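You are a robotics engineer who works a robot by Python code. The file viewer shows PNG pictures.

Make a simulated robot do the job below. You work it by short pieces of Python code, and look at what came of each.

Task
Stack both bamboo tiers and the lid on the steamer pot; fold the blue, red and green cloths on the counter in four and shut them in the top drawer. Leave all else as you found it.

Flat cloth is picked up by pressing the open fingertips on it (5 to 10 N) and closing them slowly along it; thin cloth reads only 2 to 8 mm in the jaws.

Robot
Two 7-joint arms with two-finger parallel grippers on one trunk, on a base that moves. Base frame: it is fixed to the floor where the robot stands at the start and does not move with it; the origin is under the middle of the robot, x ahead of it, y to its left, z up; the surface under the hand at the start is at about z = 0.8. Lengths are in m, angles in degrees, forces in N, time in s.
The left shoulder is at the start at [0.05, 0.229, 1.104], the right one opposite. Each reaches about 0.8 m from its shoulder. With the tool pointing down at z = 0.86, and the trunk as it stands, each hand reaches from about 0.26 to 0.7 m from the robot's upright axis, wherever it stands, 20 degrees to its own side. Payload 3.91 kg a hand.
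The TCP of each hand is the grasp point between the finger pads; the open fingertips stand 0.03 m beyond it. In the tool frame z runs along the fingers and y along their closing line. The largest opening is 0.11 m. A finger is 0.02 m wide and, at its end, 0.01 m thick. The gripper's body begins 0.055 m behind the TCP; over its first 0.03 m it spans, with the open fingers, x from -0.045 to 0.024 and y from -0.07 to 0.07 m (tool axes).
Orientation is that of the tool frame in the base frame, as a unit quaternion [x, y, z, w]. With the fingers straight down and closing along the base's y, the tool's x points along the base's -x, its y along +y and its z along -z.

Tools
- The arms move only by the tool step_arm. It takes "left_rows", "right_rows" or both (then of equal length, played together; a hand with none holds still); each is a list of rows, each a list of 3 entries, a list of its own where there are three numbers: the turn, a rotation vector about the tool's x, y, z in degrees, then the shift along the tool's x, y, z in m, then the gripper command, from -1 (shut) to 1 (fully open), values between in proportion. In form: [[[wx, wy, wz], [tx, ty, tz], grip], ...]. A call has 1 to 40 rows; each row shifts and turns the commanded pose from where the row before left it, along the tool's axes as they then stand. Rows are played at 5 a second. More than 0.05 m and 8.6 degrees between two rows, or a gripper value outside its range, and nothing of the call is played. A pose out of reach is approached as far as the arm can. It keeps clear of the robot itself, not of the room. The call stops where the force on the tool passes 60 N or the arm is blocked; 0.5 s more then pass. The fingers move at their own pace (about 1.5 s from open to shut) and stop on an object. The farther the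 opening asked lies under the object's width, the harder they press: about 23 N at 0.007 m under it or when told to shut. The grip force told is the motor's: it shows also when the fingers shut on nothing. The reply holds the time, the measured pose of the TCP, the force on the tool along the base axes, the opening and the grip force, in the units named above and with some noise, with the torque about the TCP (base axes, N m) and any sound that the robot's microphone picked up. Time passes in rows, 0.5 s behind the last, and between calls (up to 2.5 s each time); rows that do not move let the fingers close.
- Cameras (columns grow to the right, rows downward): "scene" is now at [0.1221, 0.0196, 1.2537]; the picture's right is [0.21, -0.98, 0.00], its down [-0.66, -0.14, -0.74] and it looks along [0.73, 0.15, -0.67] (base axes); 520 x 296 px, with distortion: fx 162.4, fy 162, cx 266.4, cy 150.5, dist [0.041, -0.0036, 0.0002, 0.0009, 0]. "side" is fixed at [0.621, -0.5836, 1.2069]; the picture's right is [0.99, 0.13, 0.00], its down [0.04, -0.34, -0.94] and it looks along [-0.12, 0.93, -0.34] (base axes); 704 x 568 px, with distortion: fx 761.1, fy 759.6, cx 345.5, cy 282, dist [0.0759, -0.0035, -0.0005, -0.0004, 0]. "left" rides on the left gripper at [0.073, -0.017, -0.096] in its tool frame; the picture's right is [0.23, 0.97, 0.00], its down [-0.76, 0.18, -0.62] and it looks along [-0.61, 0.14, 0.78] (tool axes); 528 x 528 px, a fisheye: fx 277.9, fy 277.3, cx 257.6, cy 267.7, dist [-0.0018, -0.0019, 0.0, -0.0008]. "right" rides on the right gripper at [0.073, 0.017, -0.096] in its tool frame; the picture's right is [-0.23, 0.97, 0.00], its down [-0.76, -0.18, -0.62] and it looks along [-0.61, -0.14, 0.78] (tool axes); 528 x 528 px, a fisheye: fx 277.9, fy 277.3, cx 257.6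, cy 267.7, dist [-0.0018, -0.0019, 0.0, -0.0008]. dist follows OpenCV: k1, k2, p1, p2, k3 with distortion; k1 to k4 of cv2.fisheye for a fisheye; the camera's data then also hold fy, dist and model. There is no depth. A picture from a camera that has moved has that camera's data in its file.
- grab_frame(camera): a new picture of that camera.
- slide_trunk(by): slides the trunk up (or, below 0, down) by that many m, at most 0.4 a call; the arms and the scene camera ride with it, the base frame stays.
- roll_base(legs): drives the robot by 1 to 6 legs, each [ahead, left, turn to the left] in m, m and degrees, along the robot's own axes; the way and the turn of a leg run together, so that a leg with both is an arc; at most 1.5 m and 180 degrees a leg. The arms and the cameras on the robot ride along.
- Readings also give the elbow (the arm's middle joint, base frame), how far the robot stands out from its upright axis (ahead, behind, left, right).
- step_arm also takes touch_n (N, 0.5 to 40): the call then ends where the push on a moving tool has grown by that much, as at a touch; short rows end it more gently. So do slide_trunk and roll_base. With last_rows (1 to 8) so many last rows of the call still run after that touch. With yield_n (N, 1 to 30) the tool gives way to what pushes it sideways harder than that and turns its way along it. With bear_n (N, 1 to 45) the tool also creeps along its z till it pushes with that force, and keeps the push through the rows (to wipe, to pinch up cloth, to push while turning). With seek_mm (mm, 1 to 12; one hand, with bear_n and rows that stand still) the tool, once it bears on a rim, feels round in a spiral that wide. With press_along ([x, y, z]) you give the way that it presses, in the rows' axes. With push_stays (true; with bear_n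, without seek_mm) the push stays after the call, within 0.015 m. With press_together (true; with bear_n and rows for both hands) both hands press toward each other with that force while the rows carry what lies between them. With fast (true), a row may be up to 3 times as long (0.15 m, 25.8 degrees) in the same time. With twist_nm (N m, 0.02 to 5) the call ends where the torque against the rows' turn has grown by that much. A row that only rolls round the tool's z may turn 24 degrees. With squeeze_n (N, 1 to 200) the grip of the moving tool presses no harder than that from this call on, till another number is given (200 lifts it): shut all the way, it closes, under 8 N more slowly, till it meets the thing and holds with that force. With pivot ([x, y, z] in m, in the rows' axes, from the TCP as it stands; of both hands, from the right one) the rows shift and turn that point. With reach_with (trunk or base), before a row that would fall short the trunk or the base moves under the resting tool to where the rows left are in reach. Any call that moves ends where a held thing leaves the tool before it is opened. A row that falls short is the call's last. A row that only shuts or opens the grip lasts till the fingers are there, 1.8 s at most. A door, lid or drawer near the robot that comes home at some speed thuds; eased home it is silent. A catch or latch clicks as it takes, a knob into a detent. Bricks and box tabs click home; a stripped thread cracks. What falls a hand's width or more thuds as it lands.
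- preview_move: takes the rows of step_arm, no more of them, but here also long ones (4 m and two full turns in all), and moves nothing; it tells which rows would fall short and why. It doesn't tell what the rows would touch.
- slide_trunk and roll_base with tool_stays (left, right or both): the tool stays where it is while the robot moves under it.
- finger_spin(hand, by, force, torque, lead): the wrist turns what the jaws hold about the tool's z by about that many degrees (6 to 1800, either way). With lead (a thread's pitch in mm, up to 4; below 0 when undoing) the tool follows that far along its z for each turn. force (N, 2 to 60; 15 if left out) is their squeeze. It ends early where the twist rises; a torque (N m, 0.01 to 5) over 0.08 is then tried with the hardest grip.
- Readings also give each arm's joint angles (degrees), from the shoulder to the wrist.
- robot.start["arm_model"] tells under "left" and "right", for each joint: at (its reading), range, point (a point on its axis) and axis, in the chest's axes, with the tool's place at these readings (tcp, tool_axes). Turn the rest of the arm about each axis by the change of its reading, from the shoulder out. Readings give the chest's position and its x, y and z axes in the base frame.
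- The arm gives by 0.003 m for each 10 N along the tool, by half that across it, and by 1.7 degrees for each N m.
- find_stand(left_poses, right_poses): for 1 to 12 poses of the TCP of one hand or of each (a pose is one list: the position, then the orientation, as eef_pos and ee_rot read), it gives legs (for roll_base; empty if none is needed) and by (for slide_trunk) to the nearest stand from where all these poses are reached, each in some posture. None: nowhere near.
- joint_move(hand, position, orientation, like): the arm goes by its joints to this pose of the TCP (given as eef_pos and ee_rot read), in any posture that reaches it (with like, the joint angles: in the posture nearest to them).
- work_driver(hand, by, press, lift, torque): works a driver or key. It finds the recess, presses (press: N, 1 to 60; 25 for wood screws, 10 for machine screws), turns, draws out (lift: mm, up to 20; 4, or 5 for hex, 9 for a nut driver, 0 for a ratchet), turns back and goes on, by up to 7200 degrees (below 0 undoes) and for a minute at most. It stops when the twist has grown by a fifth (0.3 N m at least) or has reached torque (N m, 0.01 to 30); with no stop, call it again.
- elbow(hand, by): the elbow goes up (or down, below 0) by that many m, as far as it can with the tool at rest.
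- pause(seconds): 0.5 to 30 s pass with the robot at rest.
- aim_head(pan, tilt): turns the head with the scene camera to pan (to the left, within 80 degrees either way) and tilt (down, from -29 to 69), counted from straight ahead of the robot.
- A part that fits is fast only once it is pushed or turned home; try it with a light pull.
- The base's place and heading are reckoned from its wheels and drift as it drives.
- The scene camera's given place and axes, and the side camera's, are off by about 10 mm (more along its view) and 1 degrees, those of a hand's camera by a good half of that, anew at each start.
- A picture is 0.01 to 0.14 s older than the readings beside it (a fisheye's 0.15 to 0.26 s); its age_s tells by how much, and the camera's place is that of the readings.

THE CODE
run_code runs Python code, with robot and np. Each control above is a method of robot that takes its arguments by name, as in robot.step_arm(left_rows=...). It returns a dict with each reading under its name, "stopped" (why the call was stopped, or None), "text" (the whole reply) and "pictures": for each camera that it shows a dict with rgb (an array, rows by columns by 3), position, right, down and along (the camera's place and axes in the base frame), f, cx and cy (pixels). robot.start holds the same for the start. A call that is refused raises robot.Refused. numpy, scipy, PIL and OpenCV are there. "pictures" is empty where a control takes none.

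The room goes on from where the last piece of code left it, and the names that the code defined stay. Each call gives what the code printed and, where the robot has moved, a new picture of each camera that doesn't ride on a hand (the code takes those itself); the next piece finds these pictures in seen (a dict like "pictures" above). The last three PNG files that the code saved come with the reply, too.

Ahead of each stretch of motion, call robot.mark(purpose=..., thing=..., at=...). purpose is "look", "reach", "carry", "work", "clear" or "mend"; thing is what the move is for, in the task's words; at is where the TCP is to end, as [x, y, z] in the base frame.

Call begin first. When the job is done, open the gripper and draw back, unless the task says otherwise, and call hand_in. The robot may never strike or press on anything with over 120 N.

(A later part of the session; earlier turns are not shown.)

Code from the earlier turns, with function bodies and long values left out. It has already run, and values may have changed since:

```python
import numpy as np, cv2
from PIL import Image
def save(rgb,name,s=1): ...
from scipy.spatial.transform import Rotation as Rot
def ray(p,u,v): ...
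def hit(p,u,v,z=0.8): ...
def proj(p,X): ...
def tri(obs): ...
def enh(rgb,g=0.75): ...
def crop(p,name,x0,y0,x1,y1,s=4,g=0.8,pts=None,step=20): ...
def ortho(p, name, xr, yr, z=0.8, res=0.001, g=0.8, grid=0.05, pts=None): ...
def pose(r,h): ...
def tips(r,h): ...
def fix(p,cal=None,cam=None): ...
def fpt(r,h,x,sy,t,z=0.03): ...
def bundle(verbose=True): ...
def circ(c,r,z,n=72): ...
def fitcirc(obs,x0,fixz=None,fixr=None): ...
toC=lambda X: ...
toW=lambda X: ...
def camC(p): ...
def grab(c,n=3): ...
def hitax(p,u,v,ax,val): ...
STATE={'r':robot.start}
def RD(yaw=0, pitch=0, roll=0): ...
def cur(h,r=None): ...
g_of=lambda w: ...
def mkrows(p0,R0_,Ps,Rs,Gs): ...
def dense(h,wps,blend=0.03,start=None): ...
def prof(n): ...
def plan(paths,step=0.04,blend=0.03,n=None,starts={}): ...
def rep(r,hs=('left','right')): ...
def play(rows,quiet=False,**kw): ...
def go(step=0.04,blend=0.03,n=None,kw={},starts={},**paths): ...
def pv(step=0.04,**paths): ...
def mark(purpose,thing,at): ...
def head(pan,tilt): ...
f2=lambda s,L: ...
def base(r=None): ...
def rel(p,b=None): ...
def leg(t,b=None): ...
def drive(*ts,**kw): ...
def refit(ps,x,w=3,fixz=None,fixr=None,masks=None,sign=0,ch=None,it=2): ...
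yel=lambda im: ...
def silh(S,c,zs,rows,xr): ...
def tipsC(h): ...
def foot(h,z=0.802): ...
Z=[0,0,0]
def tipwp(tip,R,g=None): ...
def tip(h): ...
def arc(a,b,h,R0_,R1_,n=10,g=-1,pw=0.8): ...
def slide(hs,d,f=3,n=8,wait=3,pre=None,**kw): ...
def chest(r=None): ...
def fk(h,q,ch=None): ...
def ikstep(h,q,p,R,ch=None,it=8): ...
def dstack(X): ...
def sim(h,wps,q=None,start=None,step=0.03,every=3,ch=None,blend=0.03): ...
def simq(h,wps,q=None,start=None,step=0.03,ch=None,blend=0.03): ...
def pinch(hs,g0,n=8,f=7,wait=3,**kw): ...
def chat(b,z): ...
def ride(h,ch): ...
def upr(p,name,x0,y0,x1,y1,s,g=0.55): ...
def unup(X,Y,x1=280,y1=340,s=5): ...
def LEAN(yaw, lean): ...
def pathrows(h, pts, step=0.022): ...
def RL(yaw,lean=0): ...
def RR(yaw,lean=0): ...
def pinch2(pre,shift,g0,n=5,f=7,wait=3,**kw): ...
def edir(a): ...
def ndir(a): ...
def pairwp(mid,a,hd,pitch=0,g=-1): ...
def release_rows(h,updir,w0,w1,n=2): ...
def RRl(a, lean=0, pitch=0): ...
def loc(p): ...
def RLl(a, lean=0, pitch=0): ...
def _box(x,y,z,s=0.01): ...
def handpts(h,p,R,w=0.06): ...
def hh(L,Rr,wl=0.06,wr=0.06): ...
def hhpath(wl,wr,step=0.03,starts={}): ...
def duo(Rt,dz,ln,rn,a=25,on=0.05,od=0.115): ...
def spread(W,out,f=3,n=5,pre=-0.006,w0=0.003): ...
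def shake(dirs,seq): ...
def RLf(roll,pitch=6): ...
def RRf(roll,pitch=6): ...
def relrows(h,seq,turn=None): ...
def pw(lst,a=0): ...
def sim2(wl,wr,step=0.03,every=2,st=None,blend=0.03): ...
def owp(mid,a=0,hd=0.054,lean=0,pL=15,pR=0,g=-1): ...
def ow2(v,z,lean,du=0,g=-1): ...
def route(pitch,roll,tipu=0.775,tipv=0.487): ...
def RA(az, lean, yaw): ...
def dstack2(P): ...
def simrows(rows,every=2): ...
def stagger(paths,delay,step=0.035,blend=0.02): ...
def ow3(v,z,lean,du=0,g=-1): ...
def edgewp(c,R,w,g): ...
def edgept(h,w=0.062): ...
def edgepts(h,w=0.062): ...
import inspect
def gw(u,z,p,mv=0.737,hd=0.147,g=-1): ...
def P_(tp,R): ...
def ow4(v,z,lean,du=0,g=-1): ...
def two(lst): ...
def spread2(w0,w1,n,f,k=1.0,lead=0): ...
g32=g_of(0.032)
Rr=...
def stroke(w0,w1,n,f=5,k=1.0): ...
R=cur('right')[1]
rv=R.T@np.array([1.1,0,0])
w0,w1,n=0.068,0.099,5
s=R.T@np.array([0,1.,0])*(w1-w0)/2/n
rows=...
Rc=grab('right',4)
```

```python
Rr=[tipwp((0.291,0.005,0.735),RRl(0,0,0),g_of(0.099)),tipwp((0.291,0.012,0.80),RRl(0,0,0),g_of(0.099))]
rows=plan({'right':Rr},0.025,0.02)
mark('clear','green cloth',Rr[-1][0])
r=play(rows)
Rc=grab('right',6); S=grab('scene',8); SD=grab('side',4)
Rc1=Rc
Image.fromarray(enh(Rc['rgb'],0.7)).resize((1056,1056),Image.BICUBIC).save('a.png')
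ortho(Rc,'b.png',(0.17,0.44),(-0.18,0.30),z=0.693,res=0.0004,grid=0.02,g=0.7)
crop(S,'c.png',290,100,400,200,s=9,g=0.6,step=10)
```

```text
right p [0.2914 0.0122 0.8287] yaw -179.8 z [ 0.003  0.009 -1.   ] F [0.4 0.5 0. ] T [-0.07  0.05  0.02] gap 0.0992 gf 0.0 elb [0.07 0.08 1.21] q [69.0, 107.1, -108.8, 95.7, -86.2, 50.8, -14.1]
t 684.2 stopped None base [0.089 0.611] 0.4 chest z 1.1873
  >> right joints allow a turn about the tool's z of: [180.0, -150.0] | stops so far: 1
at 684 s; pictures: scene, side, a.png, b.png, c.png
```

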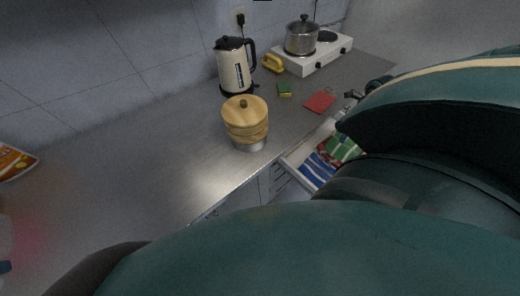

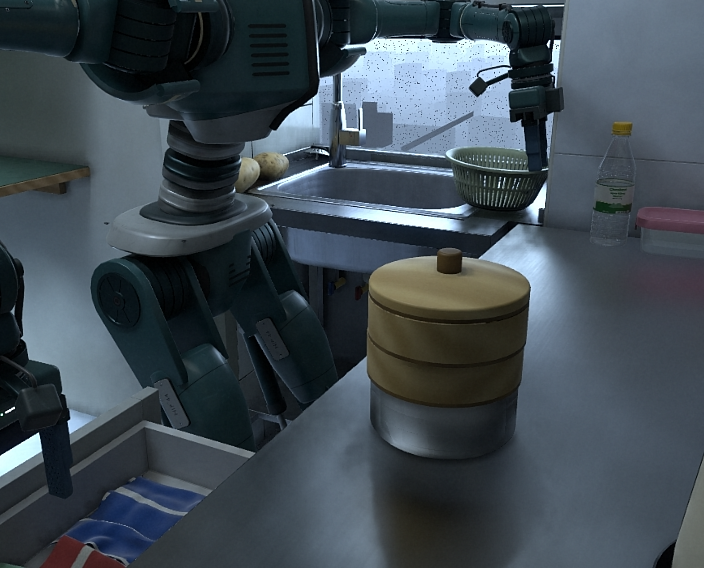

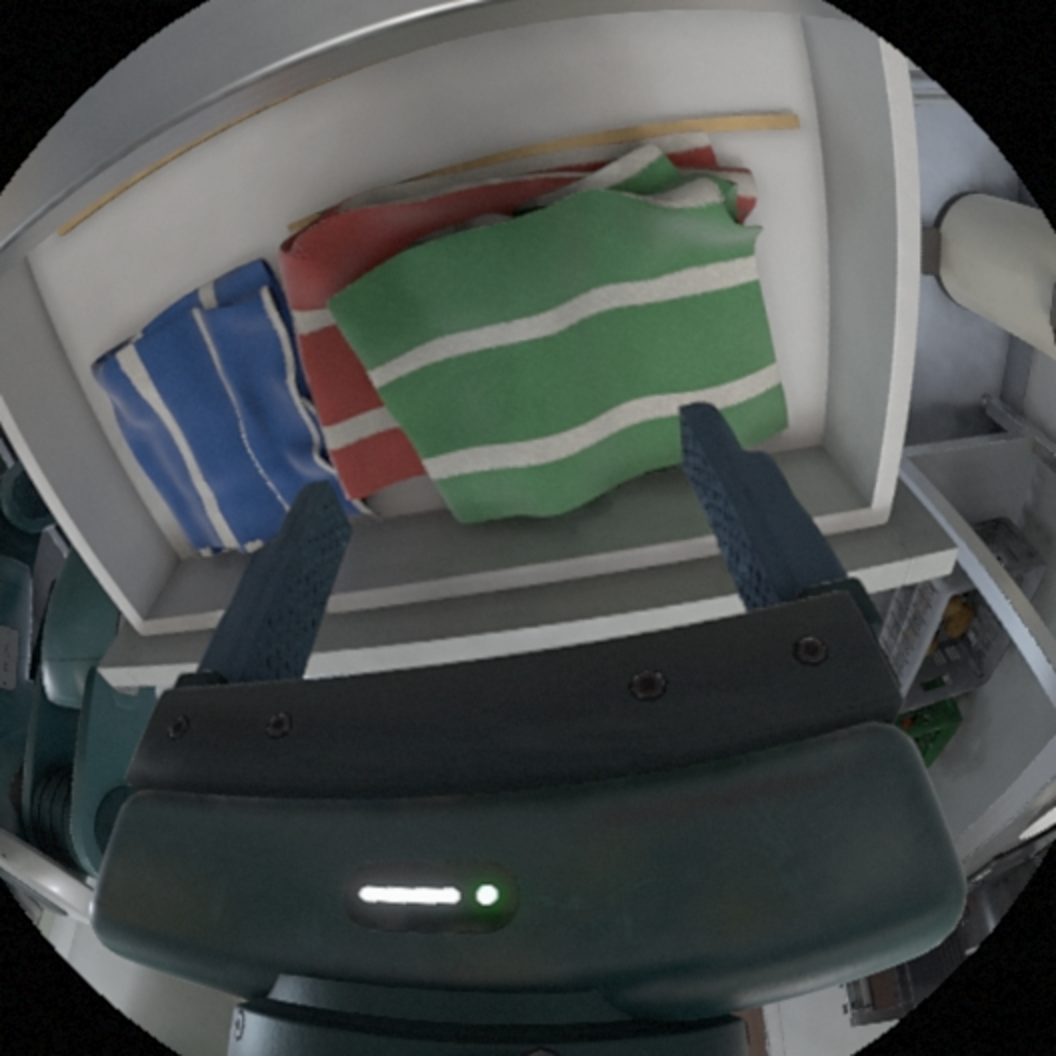

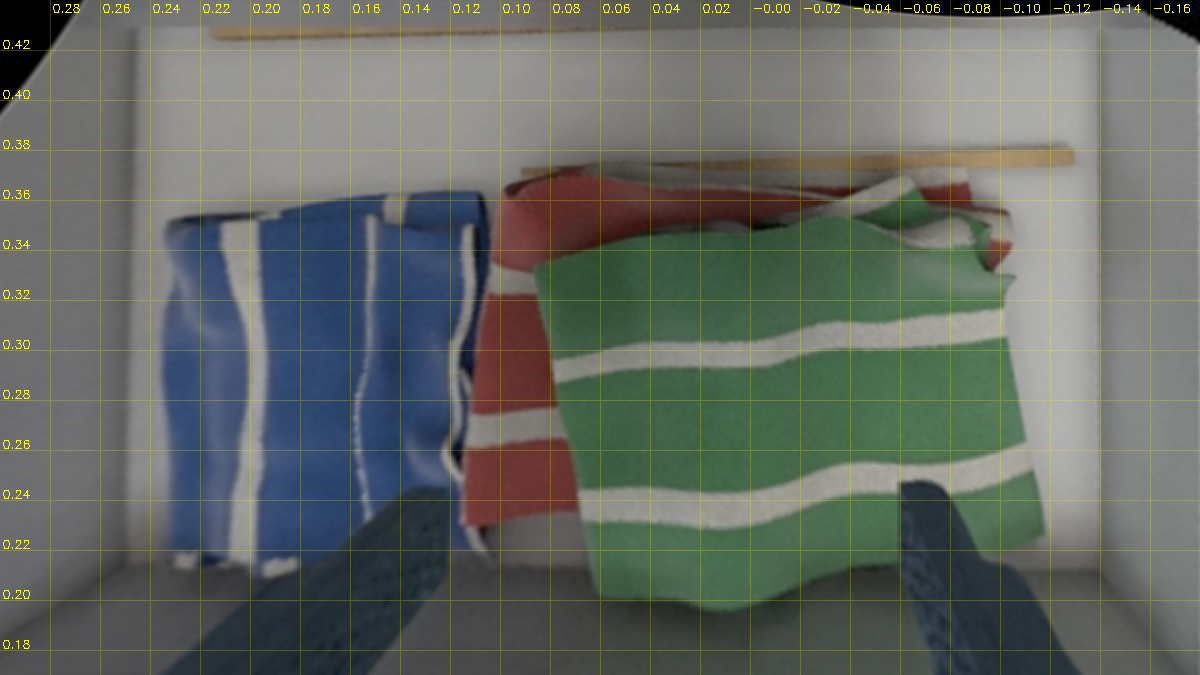

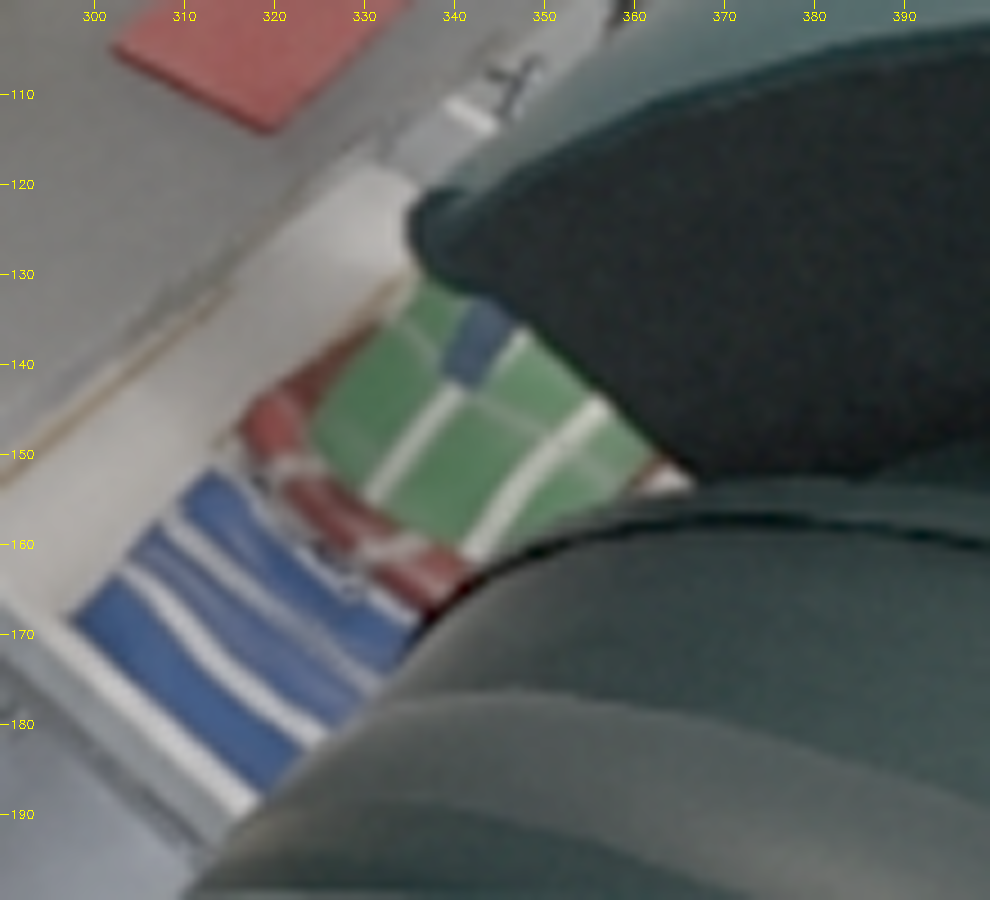

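```python
for nm,a,b in [('green far spine corner',(165,150),(324,146.5)),('green stripe at spine',(187,189),(330.5,155)),('near stripe at spine',(214,235),(342,161)),('red far spine',(141,125),(316,146.5)),('blue far corner',(132,130),(313,151.5)),('blue far left corner',(47,184),(297.5,168))]:
    print(nm,tri([(Rc,*a),(S,*b)]))
# stripe height along its length: intersect the scene camera's stripe with the hand camera's
from scipy.interpolate import interp1d
A=[(187,189),(215,177),(250,168),(280,160),(310,148),(345,140),(377,134)]
B=[(214,235),(250,229),(275,222),(305,211),(340,202),(388,188)]
for nm,pa,ps in [('far stripe',A,[(330.5,155),(334,150),(337.5,146),(340,143.5),(347,137.5)]),('near stripe',B,[(342,161),(345,156),(348.5,151.5),(352,148),(355.5,145)])]:
    t=np.linspace(0,len(pa)-1,120); pa=np.array(pa,float); P=np.stack([np.interp(t,range(len(pa)),pa[:,k]) for k in range(2)],1)
    for q in ps:
        best=min(((np.abs(np.concatenate(tri([(Rc,*p),(S,*q)])[1])).sum(),tuple(p)) for p in P))
        print(nm,q,np.round(tri([(Rc,*best[1]),(S,*q)])[0],3),round(best[0],2))
```

```text
green far spine corner (array([0.33802358, 0.07434601, 0.71860346]), [array([-0.4, -0.5]), array([0.1, 0. ])])
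green stripe at spine (array([0.29417991, 0.07533741, 0.69830646]), [array([-0.5, -0.6]), array([0.2, 0. ])])
near stripe at spine (array([0.24171729, 0.06544711, 0.69955999]), [array([-0.5, -0.6]), array([0.2, 0. ])])
red far spine (array([0.36475794, 0.09195079, 0.70668281]), [array([-1.1, -1.4]), array([0.3, 0.2])])
blue far corner (array([0.36222595, 0.11068606, 0.68688742]), [array([-0.6, -0.8]), array([0.2, 0.1])])
blue far left corner (array([0.35028817, 0.23299704, 0.69112973]), [array([-0.7, -0.8]), array([0.3, 0.2])])
far stripe (330.5, 155) [0.294 0.075 0.698] 1.3
far stripe (334, 150) [0.3   0.045 0.704] 0.0
far stripe (337.5, 146) [0.302 0.017 0.707] 0.2
far stripe (340, 143.5) [ 0.302 -0.004  0.707] 0.2
far stripe (347, 137.5) [ 0.306 -0.085  0.682] 0.2
near stripe (342, 161) [0.242 0.065 0.7  ] 1.3
near stripe (345, 156) [0.247 0.044 0.712] 0.0
near stripe (348.5, 151.5) [0.25  0.015 0.716] 0.1
near stripe (352, 148) [ 0.251 -0.022  0.707] 0.0
near stripe (355.5, 145) [ 0.251 -0.056  0.699] 0.2
at 684 s; pictures: none, as the robot has not moved
```

```python
def barwp(ub,p,g,a=0.018,v=0.05,gap=0.0):
    R=RD(-180,p,0); B=np.array([ub-gap,v,0.707])
    return tipwp(B+a*R[:,2]-0.016*R[:,0],R,g)
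g50=g_of(0.05)
app=[tipwp((0.20,0.035,0.815),RD(-180,4,0),g_of(0.08)),tipwp((0.118,0.05,0.80),RD(-180,9,0),g50),tipwp((0.105,0.05,0.74),RD(-180,12,0),g50),barwp(0.137,12,g50,gap=0.018)]
push=[barwp(0.137,12,g50),barwp(0.23,26,g50),barwp(0.32,38,g50),barwp(0.39,46,g50),barwp(0.414,46,g50)]
rows=plan({'right':app+push},0.03,0.02); simrows(rows,2)
r=robot.preview_move(right_rows=rows['right'][:40]); print(len(rows['right']),r['text'])
print([ (j['at'],j['range']) for j in robot.start['arm_model']['right']['joints']] if 'joints' in robot.start['arm_model']['right'] else list(robot.start['arm_model']['right']))
```

```text
1 L [0.495 0.919 0.989] [ 90  72 -93 121  81 -82  50] R [0.282 0.014 0.83 ] [  69  109 -109   97  -87   50  -14] aa 0.809 ah 0.793 hh 0.787 stack 0.260 err 0.000
3 L [0.495 0.919 0.989] [ 90  72 -93 121  81 -82  50] R [0.234 0.026 0.839] [  68  118 -111  105  -88   45  -16] aa 0.811 ah 0.796 hh 0.787 stack 0.280 err 0.000
5 L [0.495 0.919 0.989] [ 90  72 -93 121  81 -82  50] R [0.177 0.039 0.841] [  67  128 -116  110  -88   39  -23] aa 0.814 ah 0.802 hh 0.793 stack 0.314 err 0.000
7 L [0.495 0.919 0.989] [ 90  72 -93 121  81 -82  50] R [0.121 0.048 0.829] [  70  136 -125  110  -85   32  -36] aa 0.816 ah 0.801 hh 0.809 stack 0.356 err 0.000
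9 L [0.495 0.919 0.989] [ 90  72 -93 121  81 -82  50] R [0.101 0.05  0.778] [  80  136 -137  103  -82   26  -44] aa 0.820 ah 0.803 hh 0.826 stack 0.377 err 0.000
11 L [0.495 0.919 0.989] [ 90  72 -93 121  81 -82  50] R [0.104 0.05  0.722] [ 104  146 -142   95  -99   40  -46] aa 0.803 ah 0.775 hh 0.837 stack 0.375 err 0.000
13 L [0.495 0.919 0.989] [ 90  72 -93 121  81 -82  50] R [0.157 0.05  0.713] [ 111  144 -144   93  -98   38  -45] aa 0.802 ah 0.772 hh 0.822 stack 0.342 err 0.000
15 L [0.495 0.919 0.989] [ 90  72 -93 121  81 -82  50] R [0.216 0.05  0.711] [ 119  144 -146   91  -95   36  -49] aa 0.795 ah 0.763 hh 0.809 stack 0.312 err 0.000
17 L [0.495 0.919 0.989] [ 90  72 -93 121  81 -82  50] R [0.275 0.05  0.708] [ 129  146 -147   88  -94   36  -54] aa 0.781 ah 0.748 hh 0.797 stack 0.281 err 0.000
19 L [0.495 0.919 0.989] [ 90  72 -93 121  81 -82  50] R [0.335 0.05  0.705] [ 140  146 -147   83  -91   38  -59] aa 0.767 ah 0.733 hh 0.788 stack 0.240 err 0.014
21 L [0.495 0.919 0.989] [ 90  72 -93 121  81 -82  50] R [0.384 0.05  0.704] [ 150  146 -147   77  -92   42  -62] aa 0.753 ah 0.718 hh 0.781 stack 0.208 err 0.026
22 L [0.495 0.919 0.989] [ 90  72 -93 121  81 -82  50] R [0.394 0.05  0.704] [ 152  146 -147   76  -94   43  -61] aa 0.749 ah 0.714 hh 0.779 stack 0.201 err 0.028
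min arm-arm 0.749 arm-hand 0.714 hand-hand 0.779 stack 0.201 err 0.028
22 right hand would fall short: row 18, 19, 20, 21 (row 18: joint 2, 3 at its end (1 is at the shoulder); short by 0.01 m and 1.0 degrees; another posture of the arm reaches the last pose; with reach_with the robot looks for a place from which the rows are in reach)
['at', 'range', 'point', 'axis', 'slides', 'tcp', 'tool_axes']
at 684 s; pictures: scene, side
```

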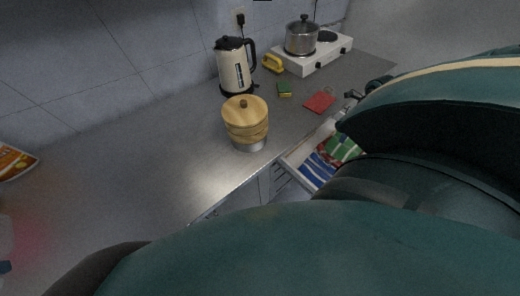

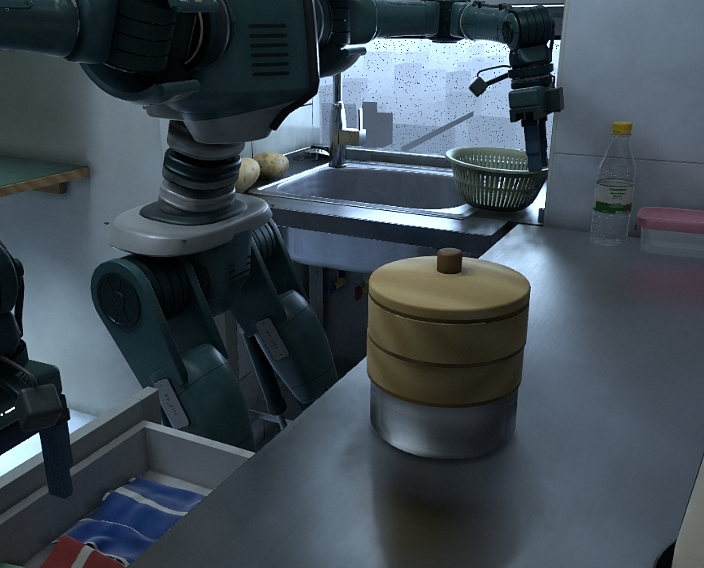

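```python
print(robot.start['arm_model']['right']['range'])
def mk(v,p0,p1):
    app=[tipwp((0.20,v*0.6,0.815),RD(-180,p0/3,0),g_of(0.08)),tipwp((0.115,v,0.80),RD(-180,p0*0.8,0),g50),tipwp((0.103,v,0.74),RD(-180,p0,0),g50),barwp(0.137,p0,g50,v=v,gap=0.018)]
    push=[barwp(0.137,p0,g50,v=v),barwp(0.23,p0+(p1-p0)*0.25,g50,v=v),barwp(0.32,p0+(p1-p0)*0.65,g50,v=v),barwp(0.39,p1,g50,v=v),barwp(0.414,p1,g50,v=v)]
    return app,push
for v in (0.05,0.10):
    for p0,p1 in ((0,42),(6,42),(0,50)):
        app,push=mk(v,p0,p1)
        rows=plan({'right':app+push},0.03,0.02)
        r=robot.preview_move(right_rows=rows['right'][:40]); print(v,p0,p1,len(rows['right']),r['text'][:160])
```

```text
[[-66.0, 170.0], [-23.0, 147.0], [-147.0, 147.0], [2.0, 144.0], [-164.0, 164.0], [-115.0, 115.0], [-172.0, 172.0]]
0.05 0 42 23 right hand would fall short: row 17, 20 (row 17: joint 3 at its end (1 is at the shoulder); short by 0.016 m and 3.0 degrees; another posture of the arm reaches
0.05 6 42 22 right hand would fall short: row 19, 20, 21 (row 19: joint 2, 3 at its end (1 is at the shoulder); short by 0.01 m and 2.0 degrees; another posture of the arm r
0.05 0 50 24 right hand would fall short: row 19 (row 19: joint 7 at its end (1 is at the shoulder); short by 0.011 m and 3.0 degrees; another posture of the arm reaches the
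0.1 0 42 23 right hand would fall short: row 17, 18, 19, 20, 21, 22 (row 17: joint 3, 5 at its end (1 is at the shoulder); short by 0.018 m and 4.0 degrees; another posture
0.1 6 42 23 right hand would fall short: row 17, 18, 19, 20, 21, 22, 23 (row 17: joint 2, 3 at its end (1 is at the shoulder); short by 0.029 m and 5.0 degrees; another pos
0.1 0 50 24 right hand would fall short: row 16, 17, 18, 19, 20, 21, 22, 23 (row 16: joint 3, 5 at its end (1 is at the shoulder); short by 0.012 m and 3.0 degrees; another
at 684 s; pictures: scene, side
```

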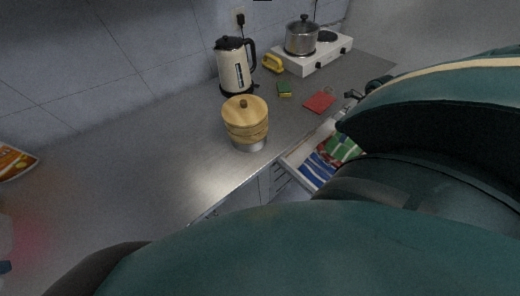

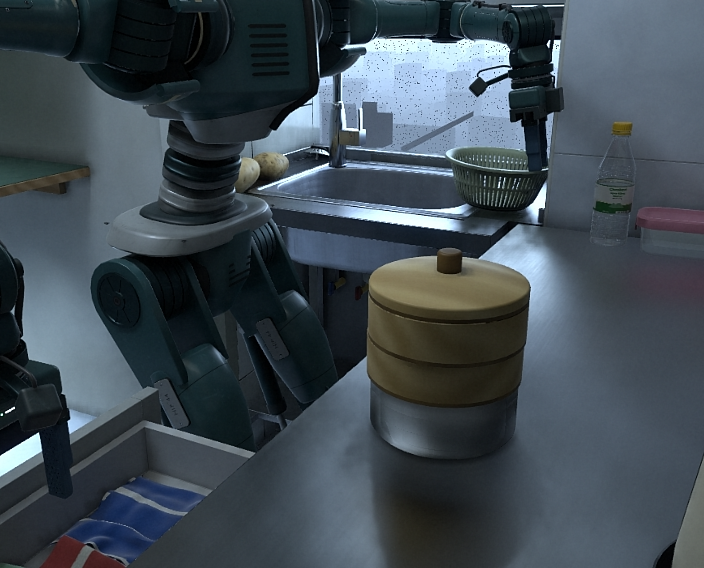

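```python
Rc=grab('right',6)
import copy
Rp=copy.copy(Rc); Rp['position']=np.array([0.36710517,-0.13176435,0.94679712])
print(Rc['position'])
print('rack corner',tri([(Rp,392,205),(Rc,452,226)]))
print('rack rail end',tri([(Rp,502,372),(Rc,520,328)]))
print('rack far corner',tri([(Rp,470,198),(Rc,494,201)]))
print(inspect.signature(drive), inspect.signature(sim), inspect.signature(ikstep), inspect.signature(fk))
crop(Rc,'a.png',380,150,528,420,s=4,g=0.6)
print(STATE['r']['text'])
```

```text
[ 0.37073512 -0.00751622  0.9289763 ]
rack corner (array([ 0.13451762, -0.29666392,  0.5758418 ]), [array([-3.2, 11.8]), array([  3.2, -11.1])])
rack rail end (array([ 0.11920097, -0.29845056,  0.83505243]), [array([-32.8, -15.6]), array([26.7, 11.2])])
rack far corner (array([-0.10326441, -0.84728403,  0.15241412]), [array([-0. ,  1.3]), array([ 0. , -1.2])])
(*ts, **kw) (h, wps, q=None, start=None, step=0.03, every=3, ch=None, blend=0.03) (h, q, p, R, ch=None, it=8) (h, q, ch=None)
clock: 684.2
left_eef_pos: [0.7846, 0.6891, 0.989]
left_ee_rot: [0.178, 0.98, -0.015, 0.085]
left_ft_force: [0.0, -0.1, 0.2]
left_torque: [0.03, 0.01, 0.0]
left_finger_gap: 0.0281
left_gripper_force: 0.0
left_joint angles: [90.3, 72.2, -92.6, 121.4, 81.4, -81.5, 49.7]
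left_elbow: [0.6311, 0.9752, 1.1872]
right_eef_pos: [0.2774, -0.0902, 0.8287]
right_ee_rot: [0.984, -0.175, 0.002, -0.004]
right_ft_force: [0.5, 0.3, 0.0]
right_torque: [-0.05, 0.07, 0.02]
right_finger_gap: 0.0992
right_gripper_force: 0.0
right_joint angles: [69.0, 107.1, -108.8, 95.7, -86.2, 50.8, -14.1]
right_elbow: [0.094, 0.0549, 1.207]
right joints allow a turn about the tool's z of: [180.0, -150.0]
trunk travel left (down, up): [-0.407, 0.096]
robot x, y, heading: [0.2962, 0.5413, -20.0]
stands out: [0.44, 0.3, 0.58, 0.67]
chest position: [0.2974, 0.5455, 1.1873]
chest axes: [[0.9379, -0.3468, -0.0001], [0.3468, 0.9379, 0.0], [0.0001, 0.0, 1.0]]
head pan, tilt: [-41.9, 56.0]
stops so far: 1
at 684 s; pictures: a.png
```

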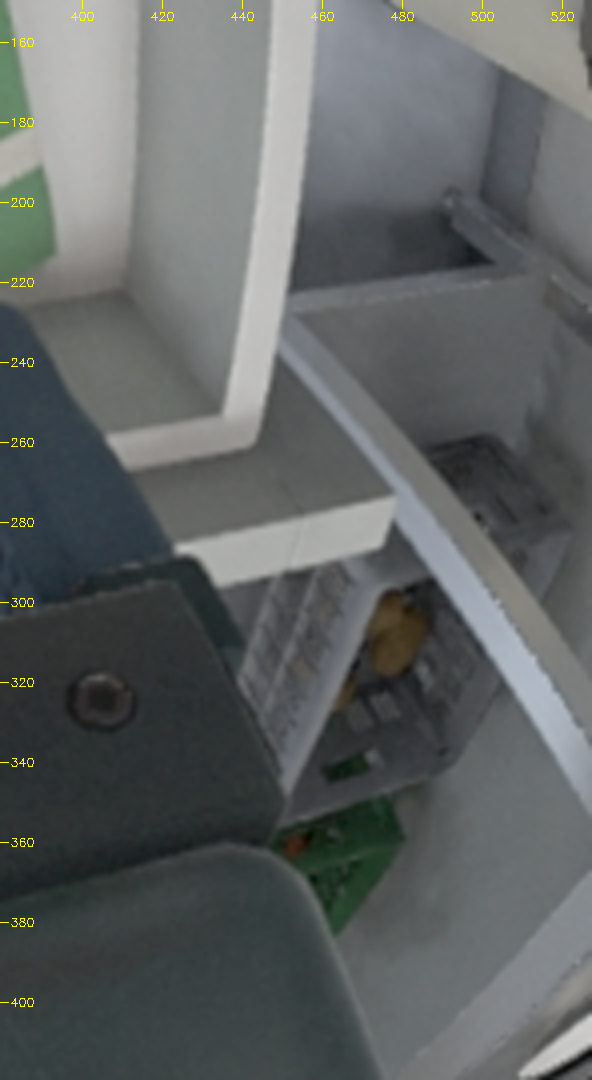

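```python
print(np.round(hit(Rp,392,205,z=0),2), np.round(hit(Rp,470,198,z=0),2))
def viaD(wps,D,B=(0.089,0.611,0.4)):
    Rz=Rot.from_euler('z',B[2]-D[2],degrees=True).as_matrix()
    return [(Rz@(p-np.array([D[0],D[1],0]))+np.array([B[0],B[1],0]),Rz@R,g) for p,R,g in wps]
def ride(p,D,B=(0.089,0.611,0.4)):
    Rz=Rot.from_euler('z',D[2]-B[2],degrees=True).as_matrix()
    return Rz@(np.array(p)-[B[0],B[1],0])+[D[0],D[1],0]
RG=RD(-90,68); g30=g_of(0.03)
for D in [(0.023,0.597,-24.7),(0.04,0.60,-18)]:
    print('D',D,'hand rides to',np.round(ride(cur('right')[0],D),3))
    pre=np.array([0.124,0.06,0.710])-0.05*RG[:,2]
    A=[(np.array([0.02,0.03,0.78]),RD(-140,35),g_of(0.06)),(pre,RG,g30),(np.array([0.124,0.06,0.710]),RG,g30),(np.array([0.40,0.06,0.710]),RG,-1)]
    rows=plan({'right':viaD(A,D)},0.04,0.01)
    r=robot.preview_move(right_rows=rows['right'][:40]); print(' grasp',len(rows['right']),r['text'][:200])
    simrows(rows,5)
    app=[tipwp((0.04,0.02,0.745),RD(-185,22,0),g_of(0.07)),barwp(0.137,42,g50,gap=0.025)]
    push=[barwp(0.137,44,g50),barwp(0.28,46,g50),barwp(0.414,46,g50)]
    rows=plan({'right':viaD(app+push,D)},0.04,0.01)
    r=robot.preview_move(right_rows=rows['right'][:40]); print(' push',len(rows['right']),r['text'][:200])
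    simrows(rows,5)
```

```text
[-0.17 -0.57  0.  ] [-0.19 -0.98  0.  ]
D (0.023, 0.597, -24.7) hand rides to [-0.048 -0.031  0.829]
 grasp 29 right hand would fall short: row 13, 14, 15, 16, 17, 18, 19, 20, 21, 22, 23, 24, 25, 26, 27, 28, 29 (row 13: joint 3, 7 at its end (1 is at the shoulder); short by 0.004 m and 3.0 degrees; another pos
1 L [0.495 0.919 0.989] [ 90  72 -93 121  81 -82  50] R [0.293 0.015 0.827] [  69  107 -109   97  -87   49  -16] aa 0.807 ah 0.791 hh 0.785 stack 0.253 err 0.000
6 L [0.495 0.919 0.989] [ 90  72 -93 121  81 -82  50] R [0.309 0.053 0.805] [  72  110 -120  103  -84   27  -47] aa 0.800 ah 0.778 hh 0.762 stack 0.220 err 0.000
11 L [0.495 0.919 0.989] [ 90  72 -93 121  81 -82  50] R [0.326 0.094 0.782] [ 101  117 -145   99  -59   25 -111] aa 0.807 ah 0.763 hh 0.720 stack 0.219 err 0.000
16 L [0.495 0.919 0.989] [ 90  72 -93 121  81 -82  50] R [0.349 0.125 0.752] [ 122  136 -147   97  -59   37 -155] aa 0.800 ah 0.750 hh 0.702 stack 0.191 err 0.044
21 L [0.495 0.919 0.989] [ 90  72 -93 121  81 -82  50] R [0.408 0.168 0.711] [ 129  136 -147  100  -64   41 -166] aa 0.785 ah 0.747 hh 0.689 stack 0.116 err 0.119
26 L [0.495 0.919 0.989] [ 90  72 -93 121  81 -82  50] R [0.587 0.251 0.71 ] [ 129  128 -147  109  -65   32 -156] aa 0.718 ah 0.660 hh 0.588 stack 0.000 err 0.241
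29 L [0.495 0.919 0.989] [ 90  72 -93 121  81 -82  50] R [0.658 0.285 0.71 ] [  90   65 -133   94  -62  -11 -119] aa 0.629 ah 0.594 hh 0.560 stack 0.000 err 0.159
min arm-arm 0.629 arm-hand 0.594 hand-hand 0.560 stack 0.000 err 0.279
 push 17 every row is in reach
1 L [0.495 0.919 0.989] [ 90  72 -93 121  81 -82  50] R [0.295 0.018 0.824] [  69  107 -110   97  -86   48  -15] aa 0.806 ah 0.790 hh 0.783 stack 0.250 err 0.000
6 L [0.495 0.919 0.989] [ 90  72 -93 121  81 -82  50] R [0.35  0.105 0.755] [  84   98 -141   97  -51   13  -63] aa 0.786 ah 0.754 hh 0.731 stack 0.180 err 0.000
11 L [0.495 0.919 0.989] [ 90  72 -93 121  81 -82  50] R [0.482 0.191 0.704] [  35   72  -94   83   58   13 -168] aa 0.736 ah 0.692 hh 0.662 stack 0.064 err 0.000
16 L [0.495 0.919 0.989] [ 90  72 -93 121  81 -82  50] R [0.646 0.268 0.704] [  61   46 -116   60   52    9 -143] aa 0.644 ah 0.608 hh 0.594 stack -0.007 err 0.000
17 L [0.495 0.919 0.989] [ 90  72 -93 121  81 -82  50] R [0.657 0.273 0.704] [  62   43 -119   57   52   10 -140] aa 0.634 ah 0.600 hh 0.590 stack -0.014 err 0.000
min arm-arm 0.634 arm-hand 0.600 hand-hand 0.590 stack -0.014 err 0.000
D (0.04, 0.6, -18) hand rides to [ 0.043 -0.032  0.829]
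 grasp 28 right hand would fall short: row 16, 17, 18, 19, 20, 21, 22, 23, 24, 25, 26, 27, 28 (row 16: joint 2, 3, 7 at its end (1 is at the shoulder); short by 0.007 m and 5.0 degrees; another posture of the a
1 L [0.495 0.919 0.989] [ 90  72 -93 121  81 -82  50] R [0.29  0.014 0.827] [  69  108 -110   97  -87   49  -16] aa 0.808 ah 0.792 hh 0.786 stack 0.255 err 0.000
6 L [0.495 0.919 0.989] [ 90  72 -93 121  81 -82  50] R [0.269 0.04  0.803] [  75  116 -125  102  -79   24  -57] aa 0.814 ah 0.797 hh 0.781 stack 0.259 err 0.000
11 L [0.495 0.919 0.989] [ 90  72 -93 121  81 -82  50] R [0.253 0.067 0.777] [ 107  136 -141   96  -63   35 -124] aa 0.814 ah 0.788 hh 0.762 stack 0.296 err 0.000
16 L [0.495 0.919 0.989] [ 90  72 -93 121  81 -82  50] R [0.28  0.095 0.746] [ 123  144 -147   94  -62   35 -158] aa 0.792 ah 0.760 hh 0.746 stack 0.261 err 0.028
21 L [0.495 0.919 0.989] [ 90  72 -93 121  81 -82  50] R [0.375 0.137 0.71 ] [ 136  144 -147   96  -76   42 -158] aa 0.774 ah 0.743 hh 0.713 stack 0.162 err 0.084
26 L [0.495 0.919 0.989] [ 90  72 -93 121  81 -82  50] R [0.563 0.2   0.71 ] [ 151  144 -147   93  -79   50 -160] aa 0.751 ah 0.694 hh 0.627 stack 0.040 err 0.183
28 L [0.495 0.919 0.989] [ 90  72 -93 121  81 -82  50] R [0.601 0.212 0.71 ] [ 151  144 -147   96  -81   49 -155] aa 0.738 ah 0.681 hh 0.615 stack 0.003 err 0.212
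min arm-arm 0.738 arm-hand 0.681 hand-hand 0.615 stack 0.003 err 0.212
 push 16 right hand would fall short: row 7, 8 (row 7: joint 7 at its end (1 is at the shoulder); short by 0.01 m and 2.0 degrees; another posture of the arm reaches the last pose; with reach_with the robot lo
1 L [0.495 0.919 0.989] [ 90  72 -93 121  81 -82  50] R [0.289 0.016 0.823] [  69  108 -110   97  -86   47  -16] aa 0.808 ah 0.792 hh 0.786 stack 0.256 err 0.000
6 L [0.495 0.919 0.989] [ 90  72 -93 121  81 -82  50] R [0.287 0.081 0.739] [  68   99 -141   94   43   17 -154] aa 0.805 ah 0.789 hh 0.771 stack 0.251 err 0.000
11 L [0.495 0.919 0.989] [ 90  72 -93 121  81 -82  50] R [0.447 0.15  0.704] [   2   74  -58   83   49   12 -162] aa 0.763 ah 0.724 hh 0.699 stack 0.115 err 0.000
16 L [0.495 0.919 0.989] [ 90  72 -93 121  81 -82  50] R [0.599 0.201 0.704] [  46   58  -95   66   35    6 -136] aa 0.696 ah 0.659 hh 0.647 stack 0.000 err 0.000
min arm-arm 0.696 arm-hand 0.659 hand-hand 0.647 stack 0.000 err 0.028
at 684 s; pictures: scene, side
```

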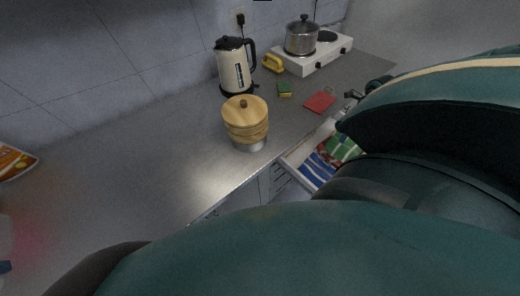

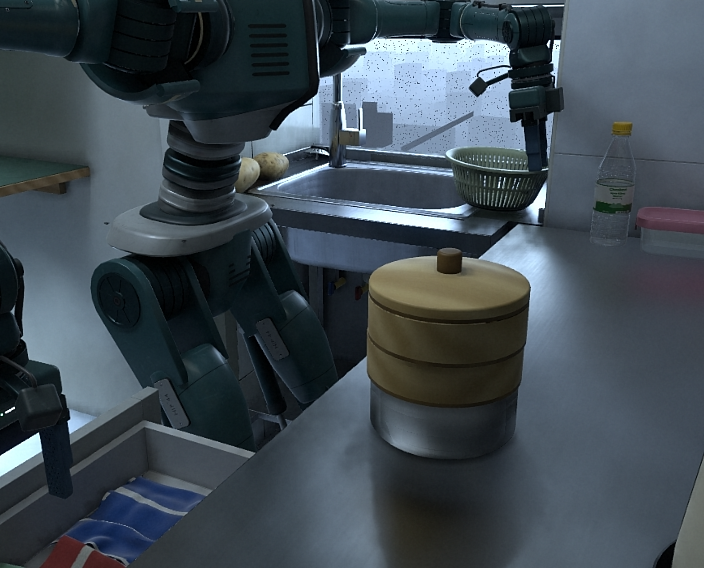

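```python
import itertools,time
RNG=np.array(robot.start['arm_model']['right']['range'])
def barwp(ub,p,g,a=0.018,v=0.05,gap=0.0,lean=0):
    R=RD(-180,p,lean); B=np.array([ub-gap,v,0.707])
    return tipwp(B+a*R[:,2]-0.016*R[:,0],R,g)
def qpath(rows):
    q=np.array(STATE['r']['right_joint angles'],float); p,R=cur('right'); Q=[q]; E=[]
    for w,t,g in rows:
        p=p+R@np.array(t); R=R@Rot.from_rotvec(np.radians(w)).as_matrix()
        q,e=ikstep('right',q,p,R,None); Q.append(q); E.append(e)
    Q=np.array(Q); return Q,max(E)
W0=(0.089,0.611,0.4)
def mk2(D,v,p0,p1,l0,l1):
    h=ride(tip('right'),D)
    if h[0]>0.10:
        app=[tipwp((0.5*(h[0]+0.11),0.5*(h[1]+v),0.812),RD(-180+0.5*(D[2]-0.4),p0*0.4,l0*0.4),g_of(0.05)),tipwp((0.108,v,0.795),RD(-180,p0*0.8,l0*0.8),-0.9)]
    else:
        app=[tipwp((0.5*(h[0]+0.10),0.5*(h[1]+v),0.76),RD(-180+0.5*(D[2]-0.4),p0*0.5,l0*0.5),g_of(0.05))]
    app+=[barwp(0.137,p0,-0.9,v=v,gap=0.022,lean=l0)]
    push=[barwp(0.137+0.277*s,p0+(p1-p0)*min(1,s*1.1),-0.9,v=v,lean=l0+(l1-l0)*s) for s in (0,0.33,0.66,0.9,1.0)]
    return app,push
t0=time.time(); res=[]
for D in [W0,(0.06,0.605,-10),(0.04,0.60,-18),(0.023,0.597,-24.7),(0.0,0.59,-35)]:
    for v,p0,(l0,l1) in itertools.product((0.02,0.09),(5,25),((0,0),(25,25),(0,30),(-25,-25))):
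        app,push=mk2(D,v,p0,42,l0,l1)
        rows=plan({'right':viaD(app+push,D)},0.045,0.01)['right']
        Q,e=qpath(rows); mg=np.minimum(Q-RNG[:,0],RNG[:,1]-Q).min()
        res.append((np.abs(np.diff(Q,axis=0)).sum(),D,v,p0,l0,l1,round(e,3),round(mg),round(np.abs(Q[:,5]).min()),round(np.abs(np.diff(Q,axis=0)).max())))
print(time.time()-t0)
for x in sorted([x for x in res if x[6]<0.003 and x[7]>=2],key=lambda x:x[0])[:20]: print(round(x[0]),x[1:])
```

```text
4.6671130657196045
301 ((0.023, 0.597, -24.7), 0.09, 5, 0, 0, np.float64(0.0), 30, 3, 7)
317 ((0.023, 0.597, -24.7), 0.02, 5, 0, 0, np.float64(0.0), 31, 15, 15)
334 ((0.04, 0.6, -18), 0.02, 5, 0, 0, np.float64(0.0), 25, 9, 17)
337 ((0.0, 0.59, -35), 0.09, 5, 0, 0, np.float64(0.0), 36, 12, 15)
345 ((0.023, 0.597, -24.7), 0.09, 5, 25, 25, np.float64(0.0), 29, 39, 10)
358 ((0.04, 0.6, -18), 0.09, 5, 25, 25, np.float64(0.0), 19, 35, 15)
358 ((0.06, 0.605, -10), 0.09, 25, 0, 0, np.float64(0.0), 7, 9, 25)
360 ((0.04, 0.6, -18), 0.09, 5, 0, 0, np.float64(0.0), 7, 5, 11)
369 ((0.023, 0.597, -24.7), 0.09, 25, 0, 0, np.float64(0.0), 11, 2, 44)
382 ((0.023, 0.597, -24.7), 0.02, 25, 0, 0, np.float64(0.0), 21, 7, 27)
390 ((0.0, 0.59, -35), 0.02, 5, 0, 0, np.float64(0.0), 15, 25, 16)
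391 ((0.0, 0.59, -35), 0.02, 25, 0, 0, np.float64(0.0), 15, 16, 13)
402 ((0.04, 0.6, -18), 0.09, 25, 0, 0, np.float64(0.0), 18, 5, 50)
402 ((0.023, 0.597, -24.7), 0.09, 25, 25, 25, np.float64(0.0), 16, 33, 19)
426 ((0.04, 0.6, -18), 0.09, 25, 25, 25, np.float64(0.0), 4, 34, 34)
450 ((0.06, 0.605, -10), 0.09, 5, 25, 25, np.float64(0.0), 2, 33, 20)
463 ((0.06, 0.605, -10), 0.02, 5, 25, 25, np.float64(0.0), 7, 47, 27)
483 ((0.04, 0.6, -18), 0.02, 25, 0, 0, np.float64(0.0), 9, 7, 90)
525 ((0.06, 0.605, -10), 0.02, 5, 0, 0, np.float64(0.0), 9, 5, 31)
545 ((0.06, 0.605, -10), 0.09, 25, 0, 30, np.float64(0.0), 8, 9, 26)
at 684 s; pictures: none, as the robot has not moved
```

```python
D=(0.023,0.597,-24.7)
for v,p0,p1,l0,l1 in [(0.07,14,56,20,20),(0.07,14,56,22,28),(0.08,14,56,20,10)]:
    app,push=mk2(D,v,p0,p1,l0,l1)
    rows=plan({'right':viaD(app+push,D)},0.035,0.01)['right']
    Q,e=qpath(rows); print(v,p0,p1,l0,l1,'err',round(e,4)); print(np.round(Q[::3]).astype(int))
    print(robot.preview_move(right_rows=rows[:40])['text'][:200])
```

```text
0.07 14 56 20 20 err 0.0
[[  69  107 -109   96  -86   51  -14]
 [  70  101 -113   95  -78   47  -24]
 [  68   85 -121   88  -57   37  -46]
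 [  61   72 -116   79  -37   32  -65]
 [  49   62  -99   66  -17   32  -87]
 [  42   43  -83   40   -7   42 -106]]
every row is in reach
0.07 14 56 22 28 err 0.014
[[  69  107 -109   96  -86   51  -14]
 [  70  100 -113   94  -77   48  -25]
 [  68   85 -122   87  -54   39  -48]
 [  60   71 -116   76  -33   37  -68]
 [  50   59 -101   60  -14   41  -90]
 [  45   34  -88   19   -5   61 -106]]
right hand would fall short: row 16, 17 (row 16: the arm is stretched; short by 0.021 m and 1.0 degrees; the last pose is in reach with the trunk moved by -0.15 m; with reach_with the robot looks for 
0.08 14 56 20 10 err 0.0
[[  69  107 -109   96  -86   51  -14]
 [  70  101 -113   96  -78   47  -23]
 [  68   86 -122   90  -59   36  -44]
 [  62   73 -118   82  -41   29  -60]
 [  48   64  -99   74  -22   21  -83]
 [  35   48  -74   57  -11   24 -106]]
every row is in reach
at 684 s; pictures: scene, side
```

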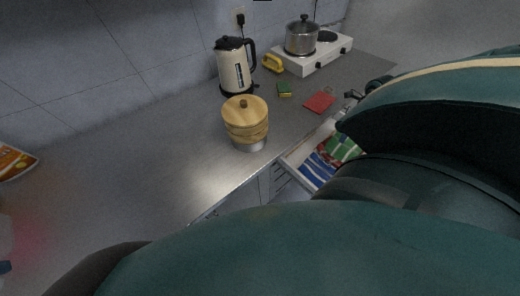

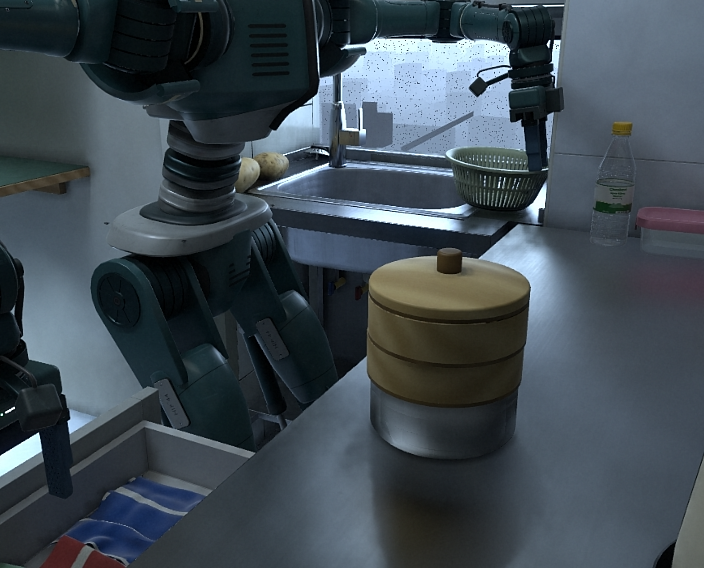

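```python
mark('reach','top drawer',ride(cur('right')[0],D))
r=drive(D)
print(tip('right'),tip('left'))
Rc=grab('right',4); S=grab('scene',6)
Image.fromarray(enh(Rc['rgb'],0.7)).resize((1056,1056),Image.BICUBIC).save('a.png')
crop(S,'b.png',150,60,400,260,s=4,g=0.7)
```

```text
left p [0.5199 0.7081 0.9891] yaw -25.0 z [ 0.155 -0.072 -0.985] F [-0.2 -0.3  0.3] T [ 0.05 -0.03  0.  ] gap 0.0281 gf 0.1 elb [0.39 1.   1.19] q [90.3, 72.2, -92.6, 121.4, 81.4, -81.6, 49.7]
right p [-0.0447 -0.0307  0.8285] yaw 155.5 z [ 0.006  0.01  -1.   ] F [0.5 0.3 0.2] T [-0.06  0.06  0.02] gap 0.0992 gf 0.0 elb [-0.22  0.13  1.21] q [69.1, 107.1, -108.9, 95.7, -86.1, 50.8, -14.2]
t 686.0 stopped None base [0.022 0.6  ] -24.4 chest z 1.1876
  >> stops so far: 1
[-0.04450919 -0.03041365  0.79850204] [0.52451467 0.70596576 0.95954009]
at 686 s; pictures: scene, side, a.png, b.png
```

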